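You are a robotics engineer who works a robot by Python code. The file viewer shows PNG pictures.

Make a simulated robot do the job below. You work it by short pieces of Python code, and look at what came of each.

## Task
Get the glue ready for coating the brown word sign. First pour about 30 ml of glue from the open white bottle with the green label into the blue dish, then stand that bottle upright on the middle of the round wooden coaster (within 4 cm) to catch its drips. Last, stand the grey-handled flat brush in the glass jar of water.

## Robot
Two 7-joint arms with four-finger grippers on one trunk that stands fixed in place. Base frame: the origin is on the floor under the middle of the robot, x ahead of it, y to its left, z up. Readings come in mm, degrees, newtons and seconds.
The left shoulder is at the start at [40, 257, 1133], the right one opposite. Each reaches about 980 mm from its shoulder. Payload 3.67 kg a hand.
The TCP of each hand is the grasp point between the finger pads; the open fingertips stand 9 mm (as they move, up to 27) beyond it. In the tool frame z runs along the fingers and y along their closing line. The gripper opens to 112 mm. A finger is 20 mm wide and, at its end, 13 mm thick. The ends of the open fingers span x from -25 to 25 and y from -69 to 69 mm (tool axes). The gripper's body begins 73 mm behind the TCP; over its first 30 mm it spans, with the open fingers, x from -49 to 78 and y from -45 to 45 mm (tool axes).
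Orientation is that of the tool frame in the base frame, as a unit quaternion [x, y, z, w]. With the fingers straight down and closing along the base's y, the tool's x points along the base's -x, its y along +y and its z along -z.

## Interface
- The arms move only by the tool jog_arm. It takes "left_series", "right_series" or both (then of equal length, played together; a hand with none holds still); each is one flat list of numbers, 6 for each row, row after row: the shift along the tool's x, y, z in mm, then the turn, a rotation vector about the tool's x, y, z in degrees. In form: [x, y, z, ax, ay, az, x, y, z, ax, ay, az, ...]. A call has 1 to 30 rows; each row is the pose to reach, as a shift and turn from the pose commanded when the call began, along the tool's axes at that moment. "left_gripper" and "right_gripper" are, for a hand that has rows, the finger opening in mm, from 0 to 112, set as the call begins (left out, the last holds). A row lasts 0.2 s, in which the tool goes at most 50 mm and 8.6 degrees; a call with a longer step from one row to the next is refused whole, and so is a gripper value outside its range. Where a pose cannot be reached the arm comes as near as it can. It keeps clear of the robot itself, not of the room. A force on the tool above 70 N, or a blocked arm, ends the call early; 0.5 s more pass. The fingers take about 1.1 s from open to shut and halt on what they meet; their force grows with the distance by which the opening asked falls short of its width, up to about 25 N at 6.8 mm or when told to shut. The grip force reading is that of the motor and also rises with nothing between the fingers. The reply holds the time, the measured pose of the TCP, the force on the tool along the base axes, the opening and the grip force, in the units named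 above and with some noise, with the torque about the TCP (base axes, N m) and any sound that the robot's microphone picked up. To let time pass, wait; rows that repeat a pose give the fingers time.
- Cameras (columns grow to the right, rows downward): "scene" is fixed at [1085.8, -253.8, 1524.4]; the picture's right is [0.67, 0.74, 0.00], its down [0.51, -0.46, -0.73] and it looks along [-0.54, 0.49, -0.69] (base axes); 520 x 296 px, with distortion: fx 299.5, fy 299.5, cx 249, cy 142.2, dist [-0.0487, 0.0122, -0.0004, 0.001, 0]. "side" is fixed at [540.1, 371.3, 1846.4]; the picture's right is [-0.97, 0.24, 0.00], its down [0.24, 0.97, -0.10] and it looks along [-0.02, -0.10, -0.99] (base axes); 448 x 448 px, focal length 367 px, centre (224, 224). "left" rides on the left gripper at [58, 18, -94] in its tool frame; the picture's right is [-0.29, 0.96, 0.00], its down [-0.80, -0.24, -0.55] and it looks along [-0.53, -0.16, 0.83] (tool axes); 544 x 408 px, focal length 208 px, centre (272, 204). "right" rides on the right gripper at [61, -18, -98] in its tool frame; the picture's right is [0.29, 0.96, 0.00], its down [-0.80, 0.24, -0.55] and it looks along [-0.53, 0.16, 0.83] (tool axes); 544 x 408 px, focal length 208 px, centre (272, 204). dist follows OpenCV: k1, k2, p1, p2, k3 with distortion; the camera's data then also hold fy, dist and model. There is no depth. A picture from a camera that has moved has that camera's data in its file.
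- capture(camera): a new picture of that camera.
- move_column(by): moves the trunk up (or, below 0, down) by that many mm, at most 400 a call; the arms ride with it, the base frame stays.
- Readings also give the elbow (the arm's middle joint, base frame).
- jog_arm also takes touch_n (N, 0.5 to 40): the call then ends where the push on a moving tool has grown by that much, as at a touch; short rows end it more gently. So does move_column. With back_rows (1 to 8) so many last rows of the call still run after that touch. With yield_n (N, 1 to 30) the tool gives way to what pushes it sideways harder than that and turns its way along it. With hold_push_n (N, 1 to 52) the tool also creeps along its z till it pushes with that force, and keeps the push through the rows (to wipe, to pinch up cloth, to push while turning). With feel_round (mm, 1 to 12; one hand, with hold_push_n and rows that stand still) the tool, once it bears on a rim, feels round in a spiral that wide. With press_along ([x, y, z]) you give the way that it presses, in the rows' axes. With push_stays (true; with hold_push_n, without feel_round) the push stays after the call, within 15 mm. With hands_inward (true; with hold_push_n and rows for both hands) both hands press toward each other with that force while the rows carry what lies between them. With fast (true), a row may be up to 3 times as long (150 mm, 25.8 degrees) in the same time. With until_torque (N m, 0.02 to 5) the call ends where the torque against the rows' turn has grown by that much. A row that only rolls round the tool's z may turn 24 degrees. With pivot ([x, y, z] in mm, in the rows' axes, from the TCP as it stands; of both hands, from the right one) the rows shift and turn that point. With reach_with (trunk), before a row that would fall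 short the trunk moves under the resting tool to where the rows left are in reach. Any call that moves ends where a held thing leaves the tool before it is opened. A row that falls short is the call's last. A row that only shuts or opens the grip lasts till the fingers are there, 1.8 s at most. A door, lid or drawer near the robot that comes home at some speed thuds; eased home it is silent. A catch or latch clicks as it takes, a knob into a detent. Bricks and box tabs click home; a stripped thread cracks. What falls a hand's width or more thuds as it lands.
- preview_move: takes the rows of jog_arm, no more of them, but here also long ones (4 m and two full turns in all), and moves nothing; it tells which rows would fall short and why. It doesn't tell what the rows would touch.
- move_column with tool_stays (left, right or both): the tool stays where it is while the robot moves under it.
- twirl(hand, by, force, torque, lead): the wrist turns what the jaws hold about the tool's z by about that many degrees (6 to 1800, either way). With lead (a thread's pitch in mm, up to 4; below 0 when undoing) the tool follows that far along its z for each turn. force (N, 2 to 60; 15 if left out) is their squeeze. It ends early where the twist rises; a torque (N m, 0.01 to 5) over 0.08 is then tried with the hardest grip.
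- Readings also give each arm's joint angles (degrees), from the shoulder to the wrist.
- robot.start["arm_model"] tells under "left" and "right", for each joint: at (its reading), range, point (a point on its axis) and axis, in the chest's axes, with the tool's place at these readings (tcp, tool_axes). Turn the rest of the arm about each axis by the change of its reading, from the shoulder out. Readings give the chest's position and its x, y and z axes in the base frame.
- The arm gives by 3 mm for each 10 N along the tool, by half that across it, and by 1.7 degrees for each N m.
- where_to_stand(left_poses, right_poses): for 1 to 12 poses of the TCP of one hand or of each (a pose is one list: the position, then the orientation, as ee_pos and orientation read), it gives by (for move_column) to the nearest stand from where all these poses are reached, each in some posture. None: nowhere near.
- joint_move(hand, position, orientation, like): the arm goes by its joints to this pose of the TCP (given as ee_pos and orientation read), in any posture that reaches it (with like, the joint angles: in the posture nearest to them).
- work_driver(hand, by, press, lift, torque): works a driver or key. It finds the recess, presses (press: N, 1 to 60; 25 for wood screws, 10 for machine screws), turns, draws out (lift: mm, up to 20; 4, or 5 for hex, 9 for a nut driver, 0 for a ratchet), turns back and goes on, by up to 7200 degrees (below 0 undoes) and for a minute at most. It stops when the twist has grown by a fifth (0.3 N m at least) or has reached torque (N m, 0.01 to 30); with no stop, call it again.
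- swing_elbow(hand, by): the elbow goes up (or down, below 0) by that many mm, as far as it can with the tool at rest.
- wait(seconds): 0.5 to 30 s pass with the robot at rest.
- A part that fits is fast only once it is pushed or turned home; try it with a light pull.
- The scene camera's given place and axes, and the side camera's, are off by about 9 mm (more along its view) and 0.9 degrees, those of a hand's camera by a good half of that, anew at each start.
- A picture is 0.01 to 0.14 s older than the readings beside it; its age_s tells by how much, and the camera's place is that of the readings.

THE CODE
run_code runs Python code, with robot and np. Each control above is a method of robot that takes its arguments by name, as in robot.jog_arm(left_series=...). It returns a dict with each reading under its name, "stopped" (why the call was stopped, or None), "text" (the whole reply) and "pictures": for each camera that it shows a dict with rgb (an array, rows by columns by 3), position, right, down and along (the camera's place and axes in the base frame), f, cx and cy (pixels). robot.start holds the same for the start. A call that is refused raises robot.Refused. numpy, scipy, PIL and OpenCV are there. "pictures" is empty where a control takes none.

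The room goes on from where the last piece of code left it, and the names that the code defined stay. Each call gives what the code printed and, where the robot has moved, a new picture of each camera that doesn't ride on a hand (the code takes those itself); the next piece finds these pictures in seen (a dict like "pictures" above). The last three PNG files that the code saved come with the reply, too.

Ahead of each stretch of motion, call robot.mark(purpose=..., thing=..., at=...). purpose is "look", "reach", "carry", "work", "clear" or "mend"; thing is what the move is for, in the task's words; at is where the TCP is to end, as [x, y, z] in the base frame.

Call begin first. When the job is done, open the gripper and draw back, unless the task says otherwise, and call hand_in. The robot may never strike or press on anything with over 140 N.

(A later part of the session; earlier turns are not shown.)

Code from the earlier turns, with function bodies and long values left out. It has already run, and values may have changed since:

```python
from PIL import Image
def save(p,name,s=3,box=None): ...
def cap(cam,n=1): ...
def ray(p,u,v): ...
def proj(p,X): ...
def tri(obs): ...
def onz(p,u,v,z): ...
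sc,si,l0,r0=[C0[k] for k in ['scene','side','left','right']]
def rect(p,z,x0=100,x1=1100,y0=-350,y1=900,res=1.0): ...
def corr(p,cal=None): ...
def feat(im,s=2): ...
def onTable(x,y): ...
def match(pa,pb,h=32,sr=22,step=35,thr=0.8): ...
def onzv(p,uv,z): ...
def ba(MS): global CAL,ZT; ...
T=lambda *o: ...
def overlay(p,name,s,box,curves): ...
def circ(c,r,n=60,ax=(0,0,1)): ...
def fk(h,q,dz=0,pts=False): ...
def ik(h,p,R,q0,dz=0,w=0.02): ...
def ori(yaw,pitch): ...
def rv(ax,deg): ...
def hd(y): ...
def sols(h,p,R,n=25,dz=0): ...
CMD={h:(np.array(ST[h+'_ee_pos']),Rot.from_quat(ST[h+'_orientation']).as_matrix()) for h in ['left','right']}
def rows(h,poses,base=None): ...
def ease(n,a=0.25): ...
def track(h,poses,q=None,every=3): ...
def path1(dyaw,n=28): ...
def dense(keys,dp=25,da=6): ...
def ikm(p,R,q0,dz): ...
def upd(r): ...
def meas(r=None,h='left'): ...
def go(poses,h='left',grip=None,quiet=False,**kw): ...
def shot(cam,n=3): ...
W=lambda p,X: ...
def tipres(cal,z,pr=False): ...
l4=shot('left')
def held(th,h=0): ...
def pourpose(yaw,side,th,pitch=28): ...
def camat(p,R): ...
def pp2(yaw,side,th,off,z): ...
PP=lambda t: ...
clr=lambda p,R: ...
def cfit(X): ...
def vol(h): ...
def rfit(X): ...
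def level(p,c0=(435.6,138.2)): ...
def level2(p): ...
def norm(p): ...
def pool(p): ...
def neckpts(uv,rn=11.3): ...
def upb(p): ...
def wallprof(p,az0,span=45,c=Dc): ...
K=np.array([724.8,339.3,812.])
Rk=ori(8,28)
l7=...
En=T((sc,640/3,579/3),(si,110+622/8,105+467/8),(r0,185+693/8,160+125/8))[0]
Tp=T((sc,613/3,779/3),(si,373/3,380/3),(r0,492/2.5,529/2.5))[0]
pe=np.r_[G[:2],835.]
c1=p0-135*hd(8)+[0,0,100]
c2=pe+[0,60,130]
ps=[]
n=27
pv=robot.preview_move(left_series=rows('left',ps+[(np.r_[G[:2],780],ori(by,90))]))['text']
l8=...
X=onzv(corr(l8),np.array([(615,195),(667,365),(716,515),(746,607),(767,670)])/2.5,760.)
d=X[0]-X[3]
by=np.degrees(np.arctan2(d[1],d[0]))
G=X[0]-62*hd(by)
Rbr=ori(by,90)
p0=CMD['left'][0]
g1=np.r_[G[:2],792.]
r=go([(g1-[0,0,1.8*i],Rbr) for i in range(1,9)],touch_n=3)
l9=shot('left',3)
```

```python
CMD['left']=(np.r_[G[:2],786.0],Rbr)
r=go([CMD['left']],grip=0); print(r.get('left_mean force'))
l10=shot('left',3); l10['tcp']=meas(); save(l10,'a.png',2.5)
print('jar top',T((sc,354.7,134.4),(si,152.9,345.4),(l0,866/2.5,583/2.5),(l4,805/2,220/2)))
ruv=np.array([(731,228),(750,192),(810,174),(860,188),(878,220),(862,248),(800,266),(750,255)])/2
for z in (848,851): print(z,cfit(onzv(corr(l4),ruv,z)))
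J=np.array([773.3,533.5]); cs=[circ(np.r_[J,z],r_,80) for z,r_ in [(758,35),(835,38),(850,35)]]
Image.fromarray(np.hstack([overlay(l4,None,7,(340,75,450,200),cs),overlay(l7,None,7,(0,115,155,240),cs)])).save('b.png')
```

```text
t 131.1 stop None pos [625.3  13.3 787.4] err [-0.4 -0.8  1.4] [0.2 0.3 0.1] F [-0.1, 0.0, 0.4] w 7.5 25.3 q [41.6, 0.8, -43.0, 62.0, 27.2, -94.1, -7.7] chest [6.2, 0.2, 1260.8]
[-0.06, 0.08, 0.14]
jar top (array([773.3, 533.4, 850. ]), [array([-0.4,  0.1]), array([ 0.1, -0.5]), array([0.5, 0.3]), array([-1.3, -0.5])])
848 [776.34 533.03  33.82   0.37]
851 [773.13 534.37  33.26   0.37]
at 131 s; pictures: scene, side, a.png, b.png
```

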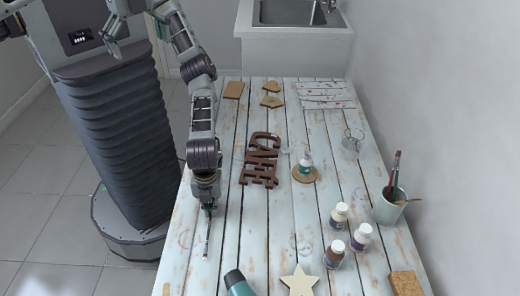

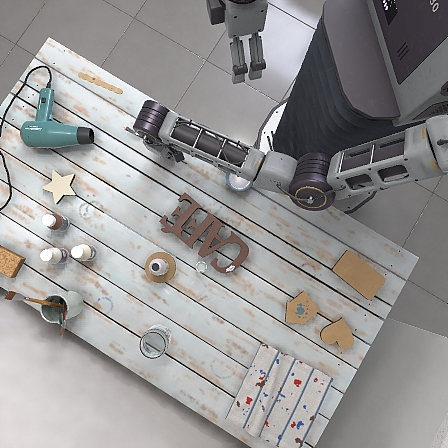

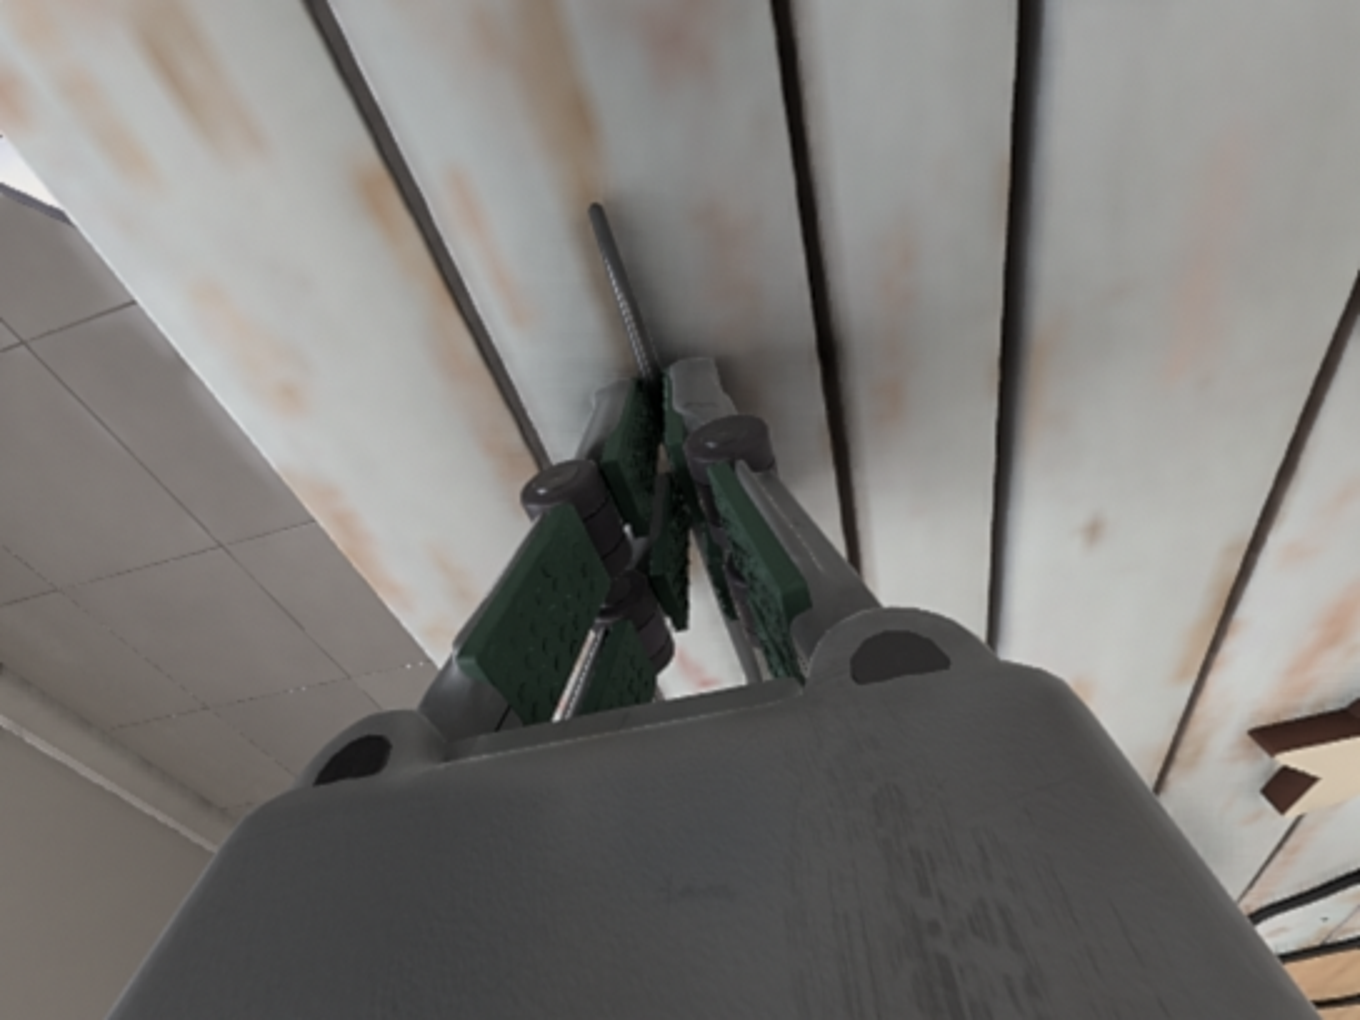

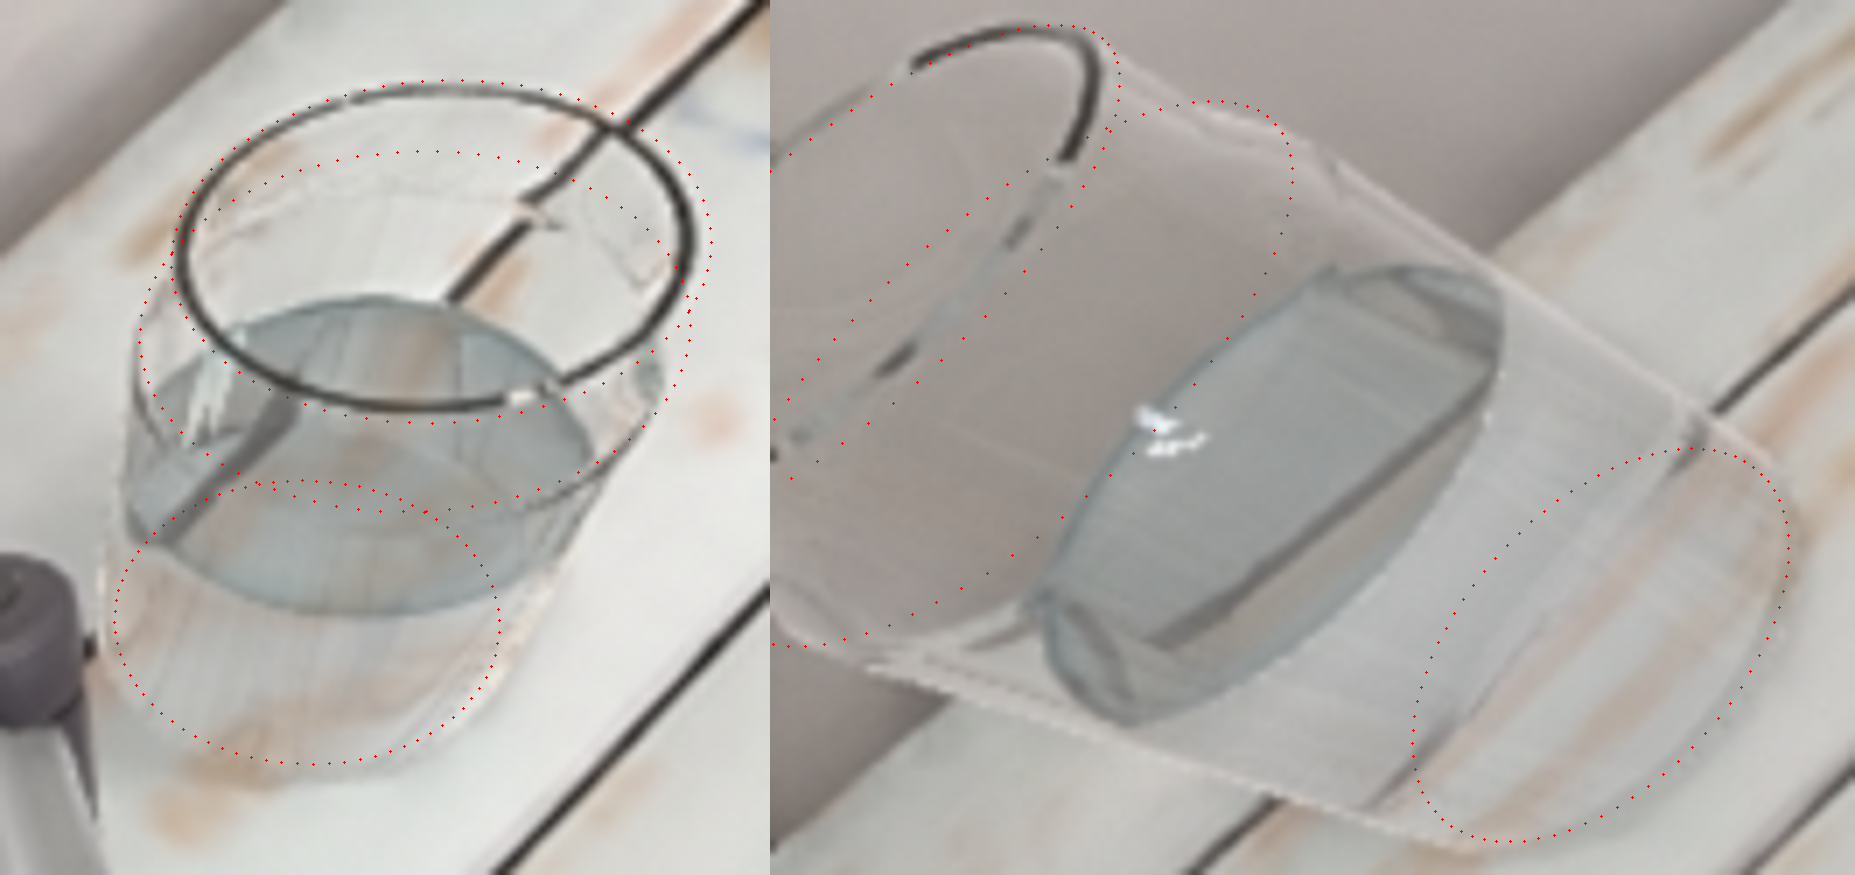

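```python
J=np.array([773.,534.,851.]); TIP=np.array([-162.5,0,24.]); HJ=8
def attip(t,pitch): R=ori(HJ,pitch); return t-R@TIP,R
pe,Re=attip(J+[0,0,28],24); p0=CMD['left'][0]; c1=p0+[0,5,170]; c2=pe+[-90,-170,20]; n=28; ps=[]
for i,s in enumerate(ease(n,0.25)):
    p=(1-s)**3*p0+3*s*(1-s)**2*c1+3*s*s*(1-s)*c2+s**3*pe
    k=0 if i<3 else ease(n-3,0.2)[i-3]
    ps.append((p,ori(by+(HJ-by)*k,90-66*k)))
tips=np.array([p+R@TIP for p,R in ps]); print(tips[::2].round().tolist())
pv=robot.preview_move(left_series=rows('left',ps+[attip(J-26*hd(HJ)-[0,0,90],28)]))['text']; print(pv)
if 'every row' in pv:
    robot.mark(purpose='carry',thing='grey-handled flat brush to the glass jar of water',at=attip(J-26*hd(HJ)-[0,0,87],28)[0].tolist())
    r=go(ps); l11=shot('left',3); l11['tcp']=meas(); p,R=meas(); line=p+np.linspace(TIP,[62,0,24],12)@R.T
    _=overlay(l11,'a.png',2.5,(0,0,544,408),[line,circ(J,33)])
    Image.fromarray(np.hstack([overlay(shot('scene',3),None,8,(320,50,430,165),[line,circ(J,33,30)]),overlay(shot('side',3),None,8,(80,290,195,405),[line,circ(J,33,30)])])).save('b.png')
```

```text
[[742.0, -100.0, 766.0], [742.0, -97.0, 783.0], [736.0, -94.0, 807.0], [723.0, -83.0, 832.0], [702.0, -56.0, 852.0], [684.0, -11.0, 867.0], [671.0, 51.0, 880.0], [664.0, 125.0, 889.0], [667.0, 207.0, 895.0], [679.0, 293.0, 897.0], [699.0, 378.0, 896.0], [727.0, 453.0, 891.0], [753.0, 504.0, 884.0], [769.0, 529.0, 880.0]]
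every row is in reach
t 137.8 stop None pos [ 816.7  539.4 1038.8] err [-0.  -0.7  1.6] [0.1 0.1 0.1] F [0.0, 0.0, 0.0] w 7.5 24.8 q [62.2, 61.8, -67.8, 74.6, 34.7, -25.7, -131.4] chest [5.5, 2.8, 1260.1]
at 138 s; pictures: scene, side, a.png, b.png
```

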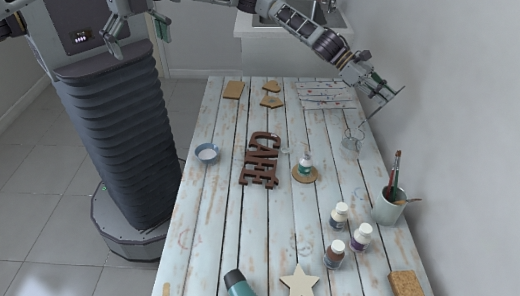

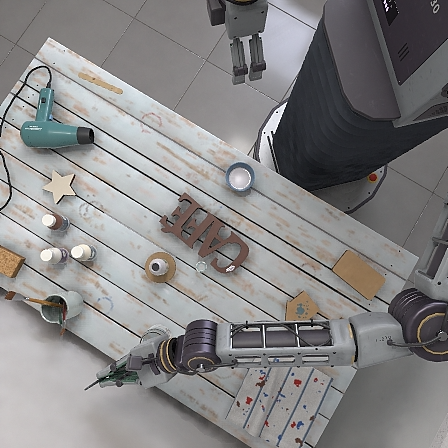

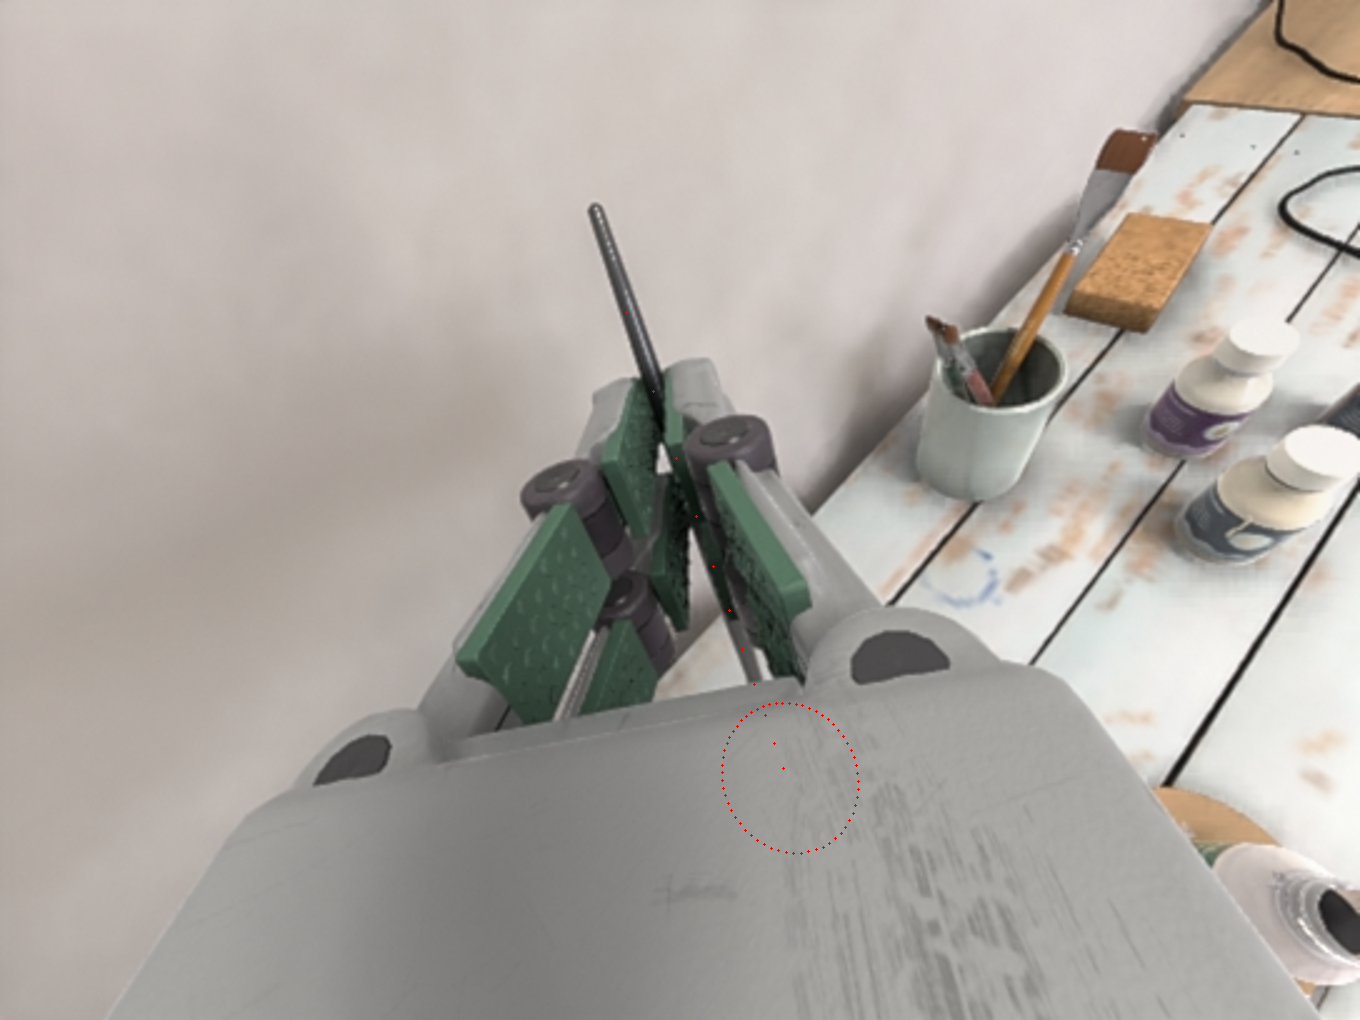

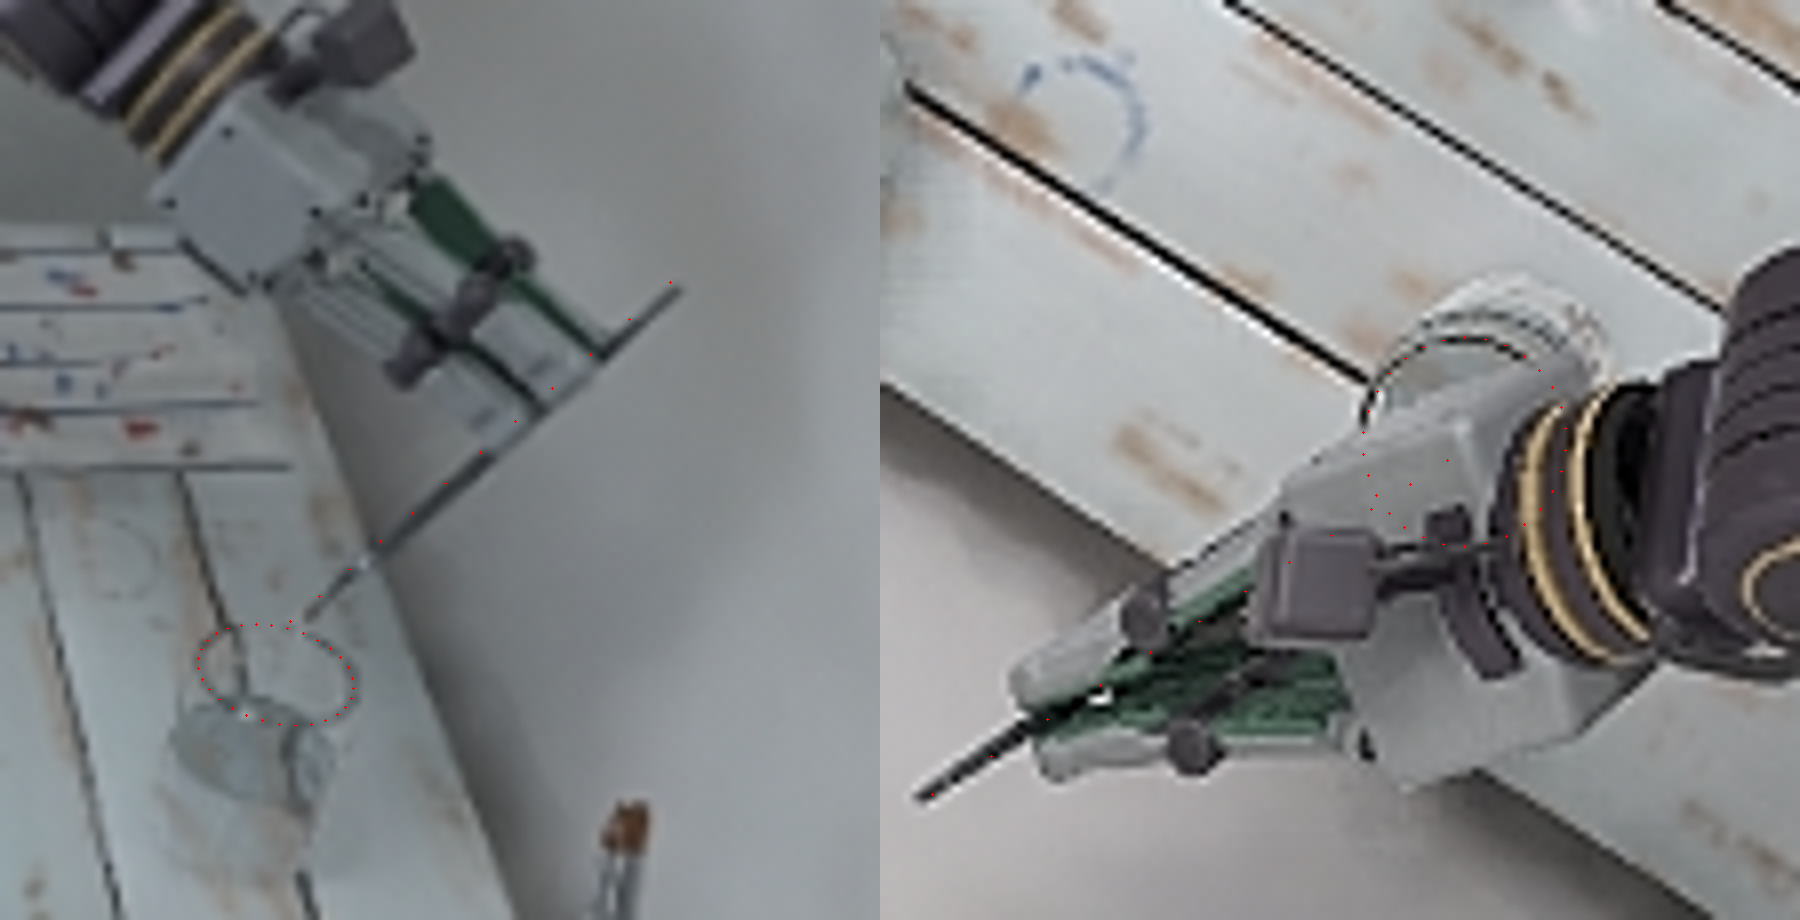

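```python
TIP=np.array([-162.5,0,26.5]); p,R=CMD['left']; t0=p+R@TIP; t1=np.r_[(J-24*hd(HJ))[:2],771.]
r=go([attip(t0+(t1-t0)*np.array([min(1,s*1.3),min(1,s*1.3),s]),24+3.5*s) for s in ease(8,0.35)])
r=go([attip(t1-[0,0,1.7*i],27.5) for i in range(1,8)],touch_n=2.0)
p,R=meas(); print('tip',p+R@TIP); line=p+np.linspace(TIP,[62,0,26.5],12)@R.T
l12=shot('left',2); _=overlay(l12,'a.png',2.5,(0,0,544,408),[line,circ(J,33)])
_=overlay(shot('scene',2),'b.png',10,(320,80,420,170),[line])
```

```text
t 139.8 stop None pos [800.1 537.9 930.8] err [-0.2  0.1  3.4] [0.2 0.1 0.1] F [0.4, 0.4, 0.6] w 7.5 24.2 q [53.7, 58.4, -67.4, 69.7, 26.3, -20.6, -124.2] chest [5.4, 2.8, 1260.1]
t 141.5 stop None pos [799.8 537.1 917. ] err [-0.5 -0.7  1.5] [0.2 0.1 0.1] F [-0.1, -0.5, 0.5] w 7.5 25.0 q [52.3, 57.4, -66.7, 68.5, 24.3, -19.7, -123.0] chest [5.5, 2.8, 1260.1]
tip [748.59759326 530.21305256 760.6689938 ]
at 141 s; pictures: scene, side, a.png, b.png
```

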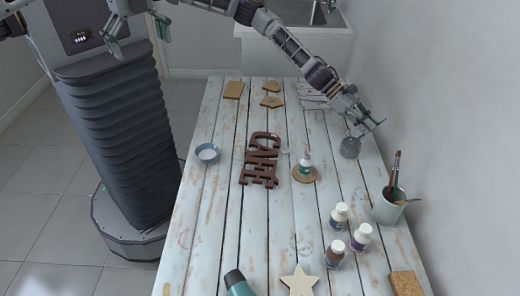

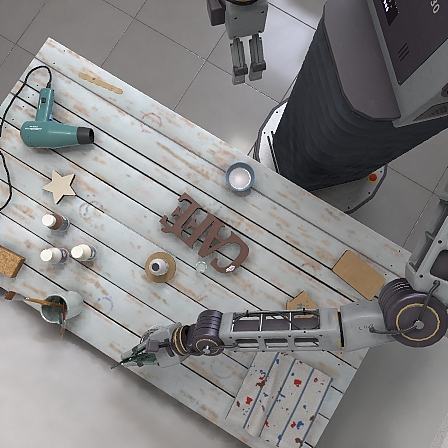

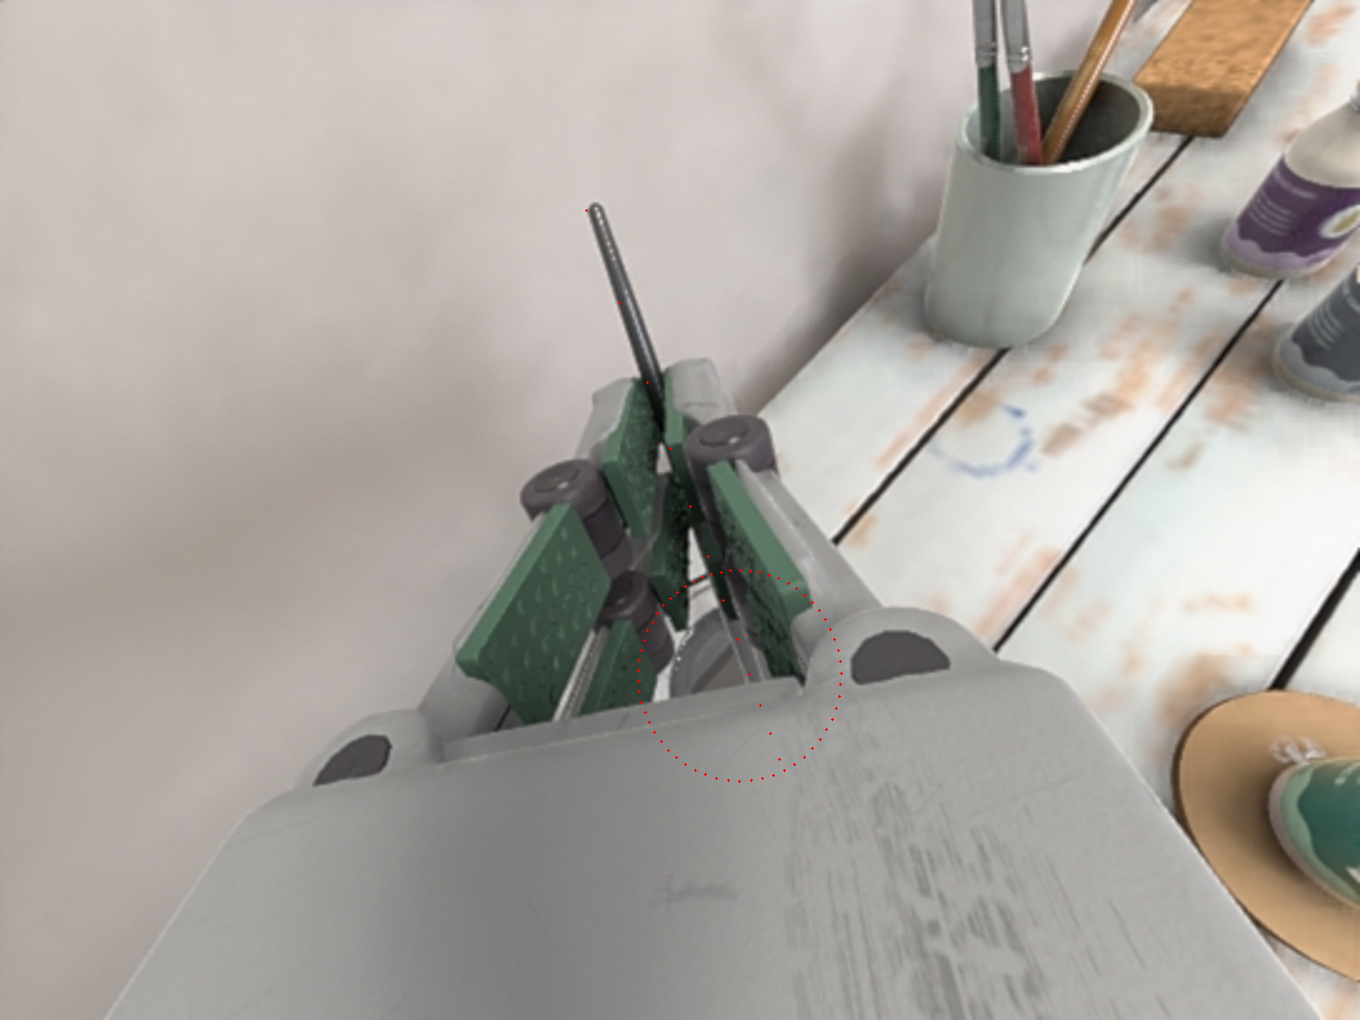

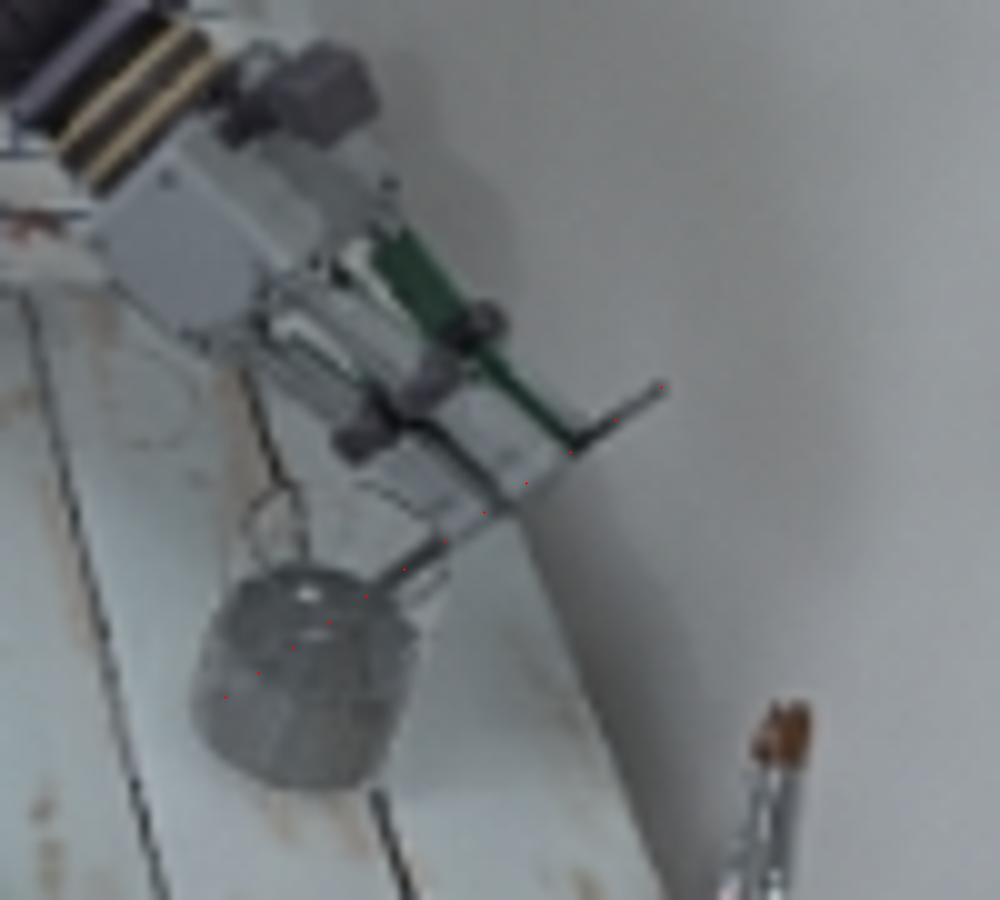

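```python
p0,R0=CMD['left']; pe=p0-165*hd(HJ)+[0,0,105]
robot.mark(purpose='clear',thing='grey-handled flat brush in the jar',at=pe.tolist())
r=go([CMD['left']],grip=40); print([l for l in r['text'].split('\n') if 'sound' in l or 'heard' in l])
r=go([(p0+(pe-p0)*s,R0) for s in ease(8,0.35)],grip=80); print([l for l in r['text'].split('\n') if 'sound' in l or 'heard' in l])
l13=shot('left',3); sc9=shot('scene',3); si9=shot('side',3)
save(l13,'a.png',2.5); save(sc9,'b.png',4.5,(150,60,450,296)); save(si9,'c.png',3)
```

```text
t 143.0 stop None pos [799.1 537.3 918.7] err [-1.2 -0.5  3.2] [0.  0.2 0.1] F [-0.9, 0.2, 0.8] w 40.4 0.0 q [52.5, 57.6, -66.9, 68.5, 24.6, -19.7, -123.2] chest [5.5, 2.8, 1260.1]
[]
t 144.9 stop None pos [ 635.7  514.5 1025.2] err [-1.2 -0.4  4.7] [0.  0.2 0.1] F [-0.5, 0.6, 0.4] w 80.5 0.0 q [43.0, 89.3, -61.1, 111.9, 18.8, -31.3, -104.1] chest [4.3, 1.5, 1261.8]
[]
at 145 s; pictures: scene, side, a.png, b.png, c.png
```

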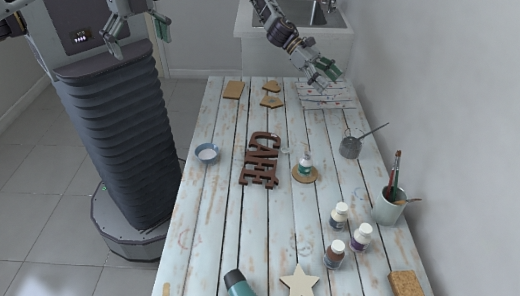

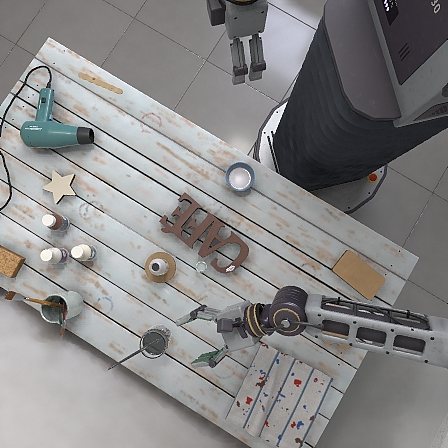

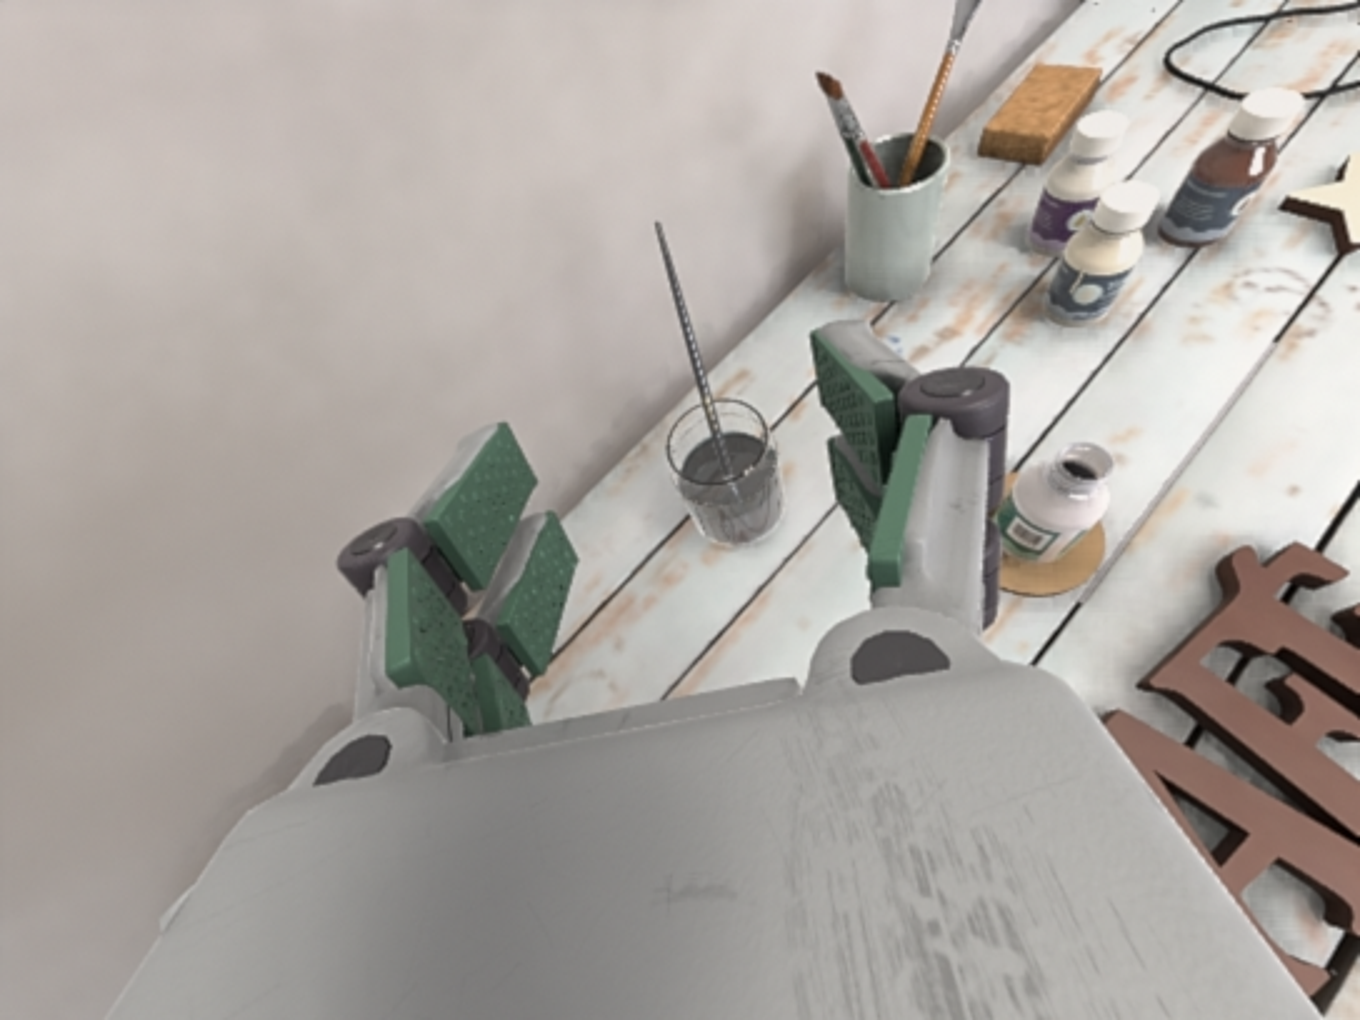

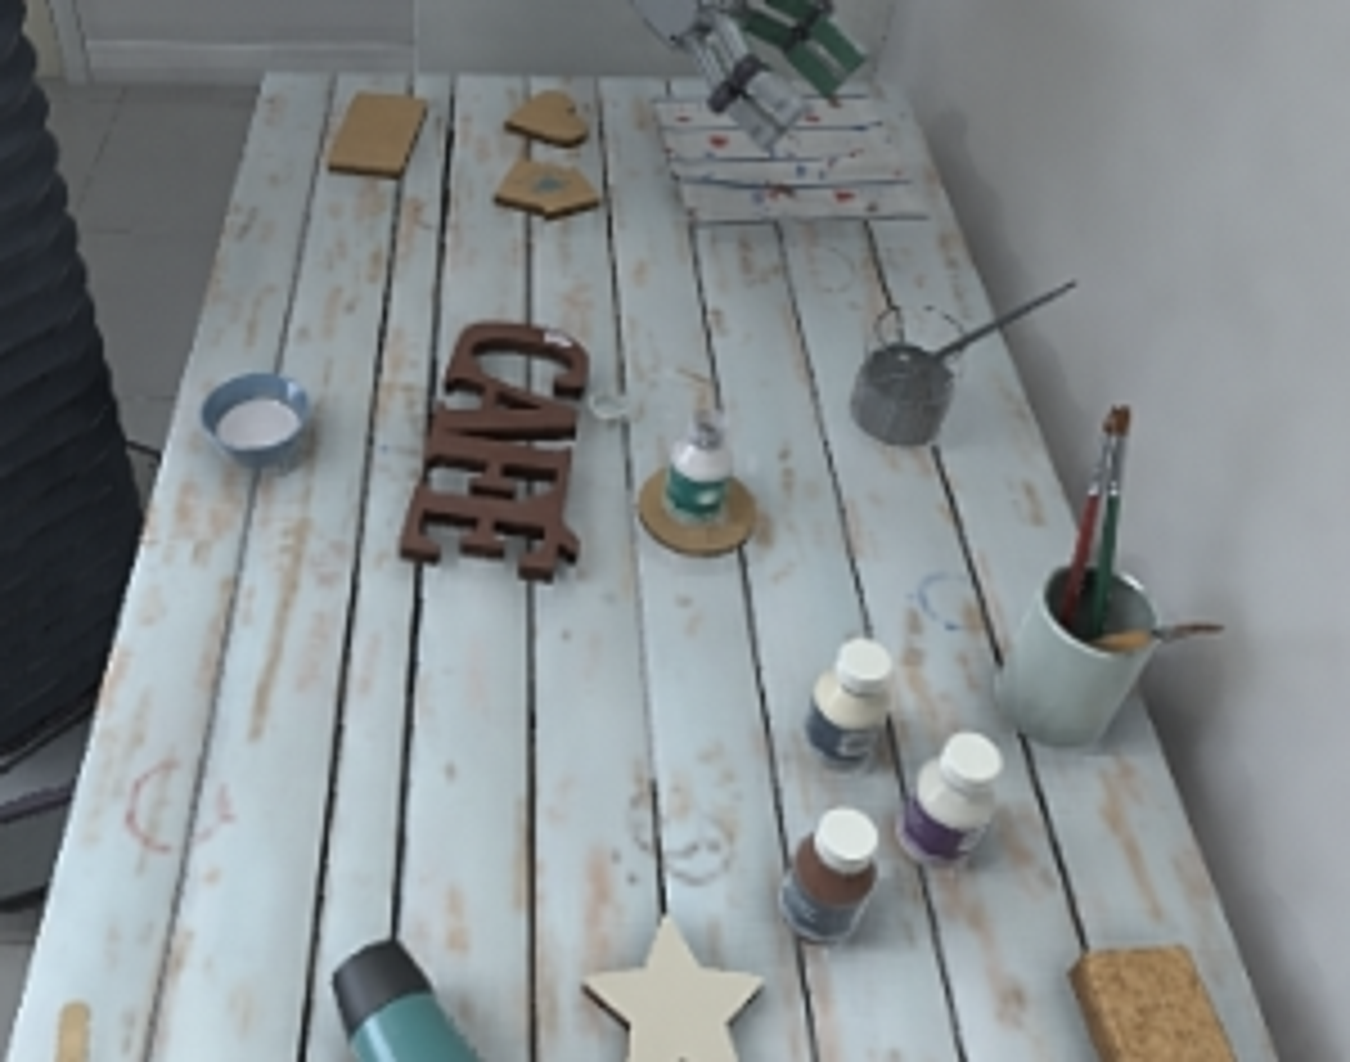

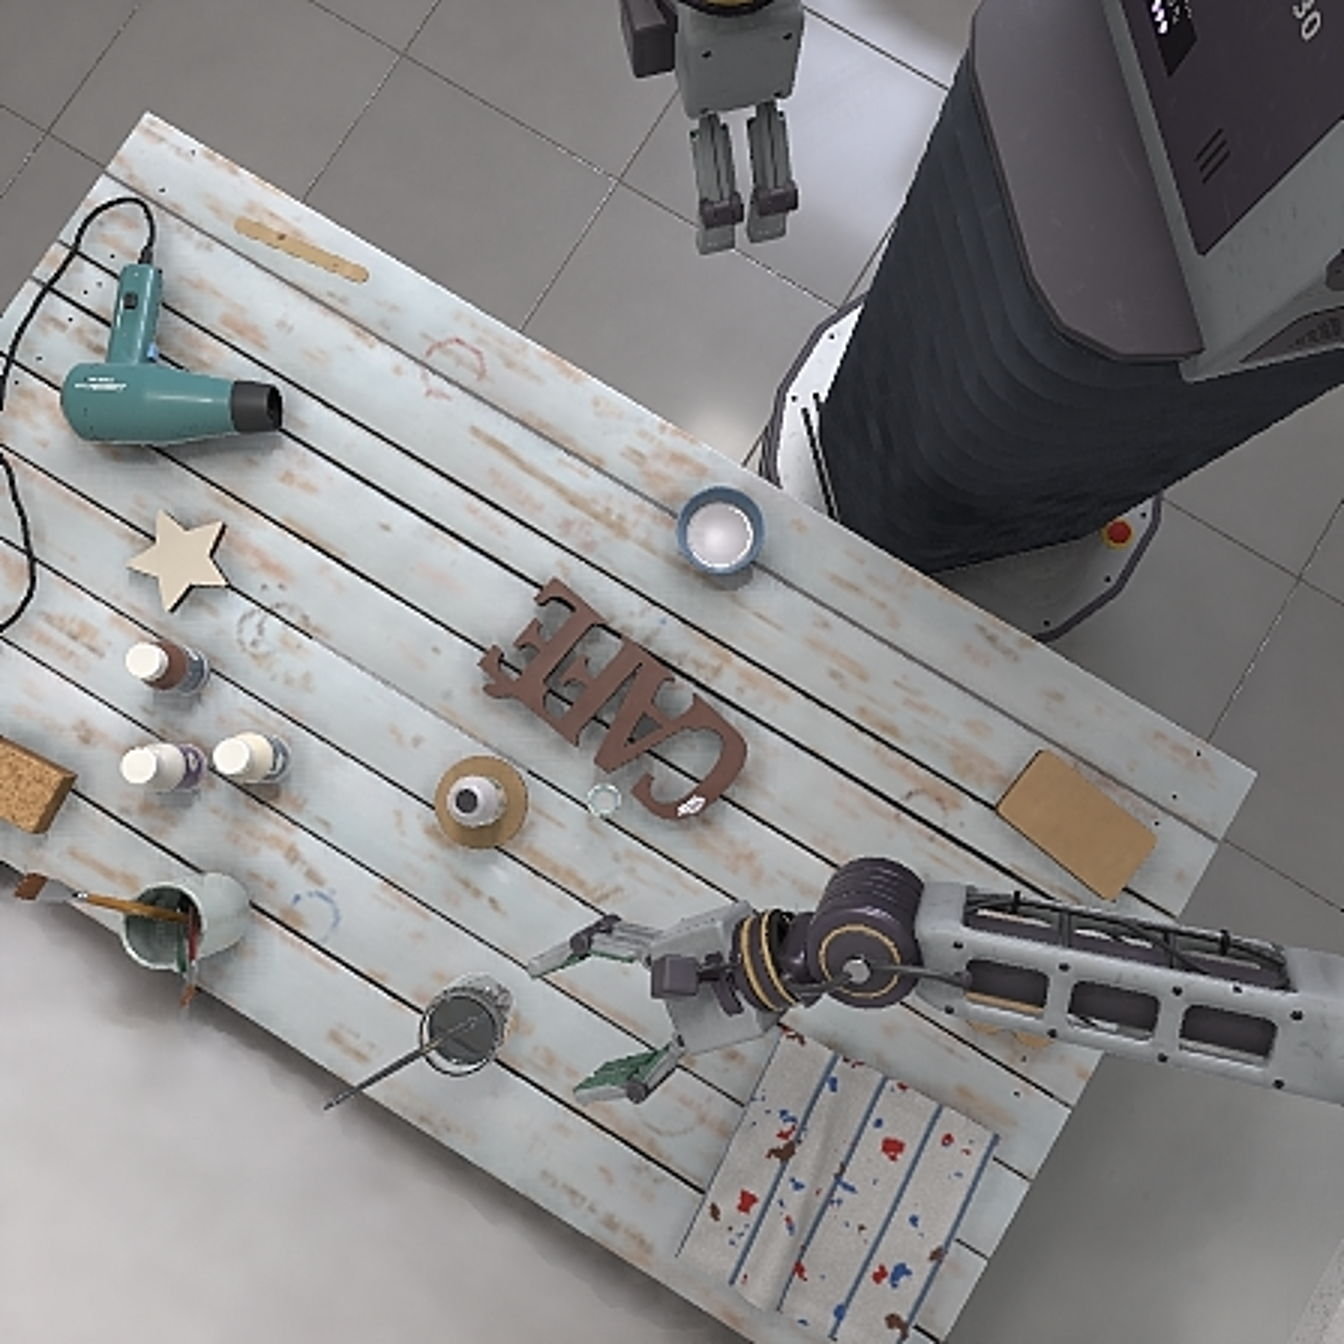

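Request:
hand_in()

```text
Handed in.
```

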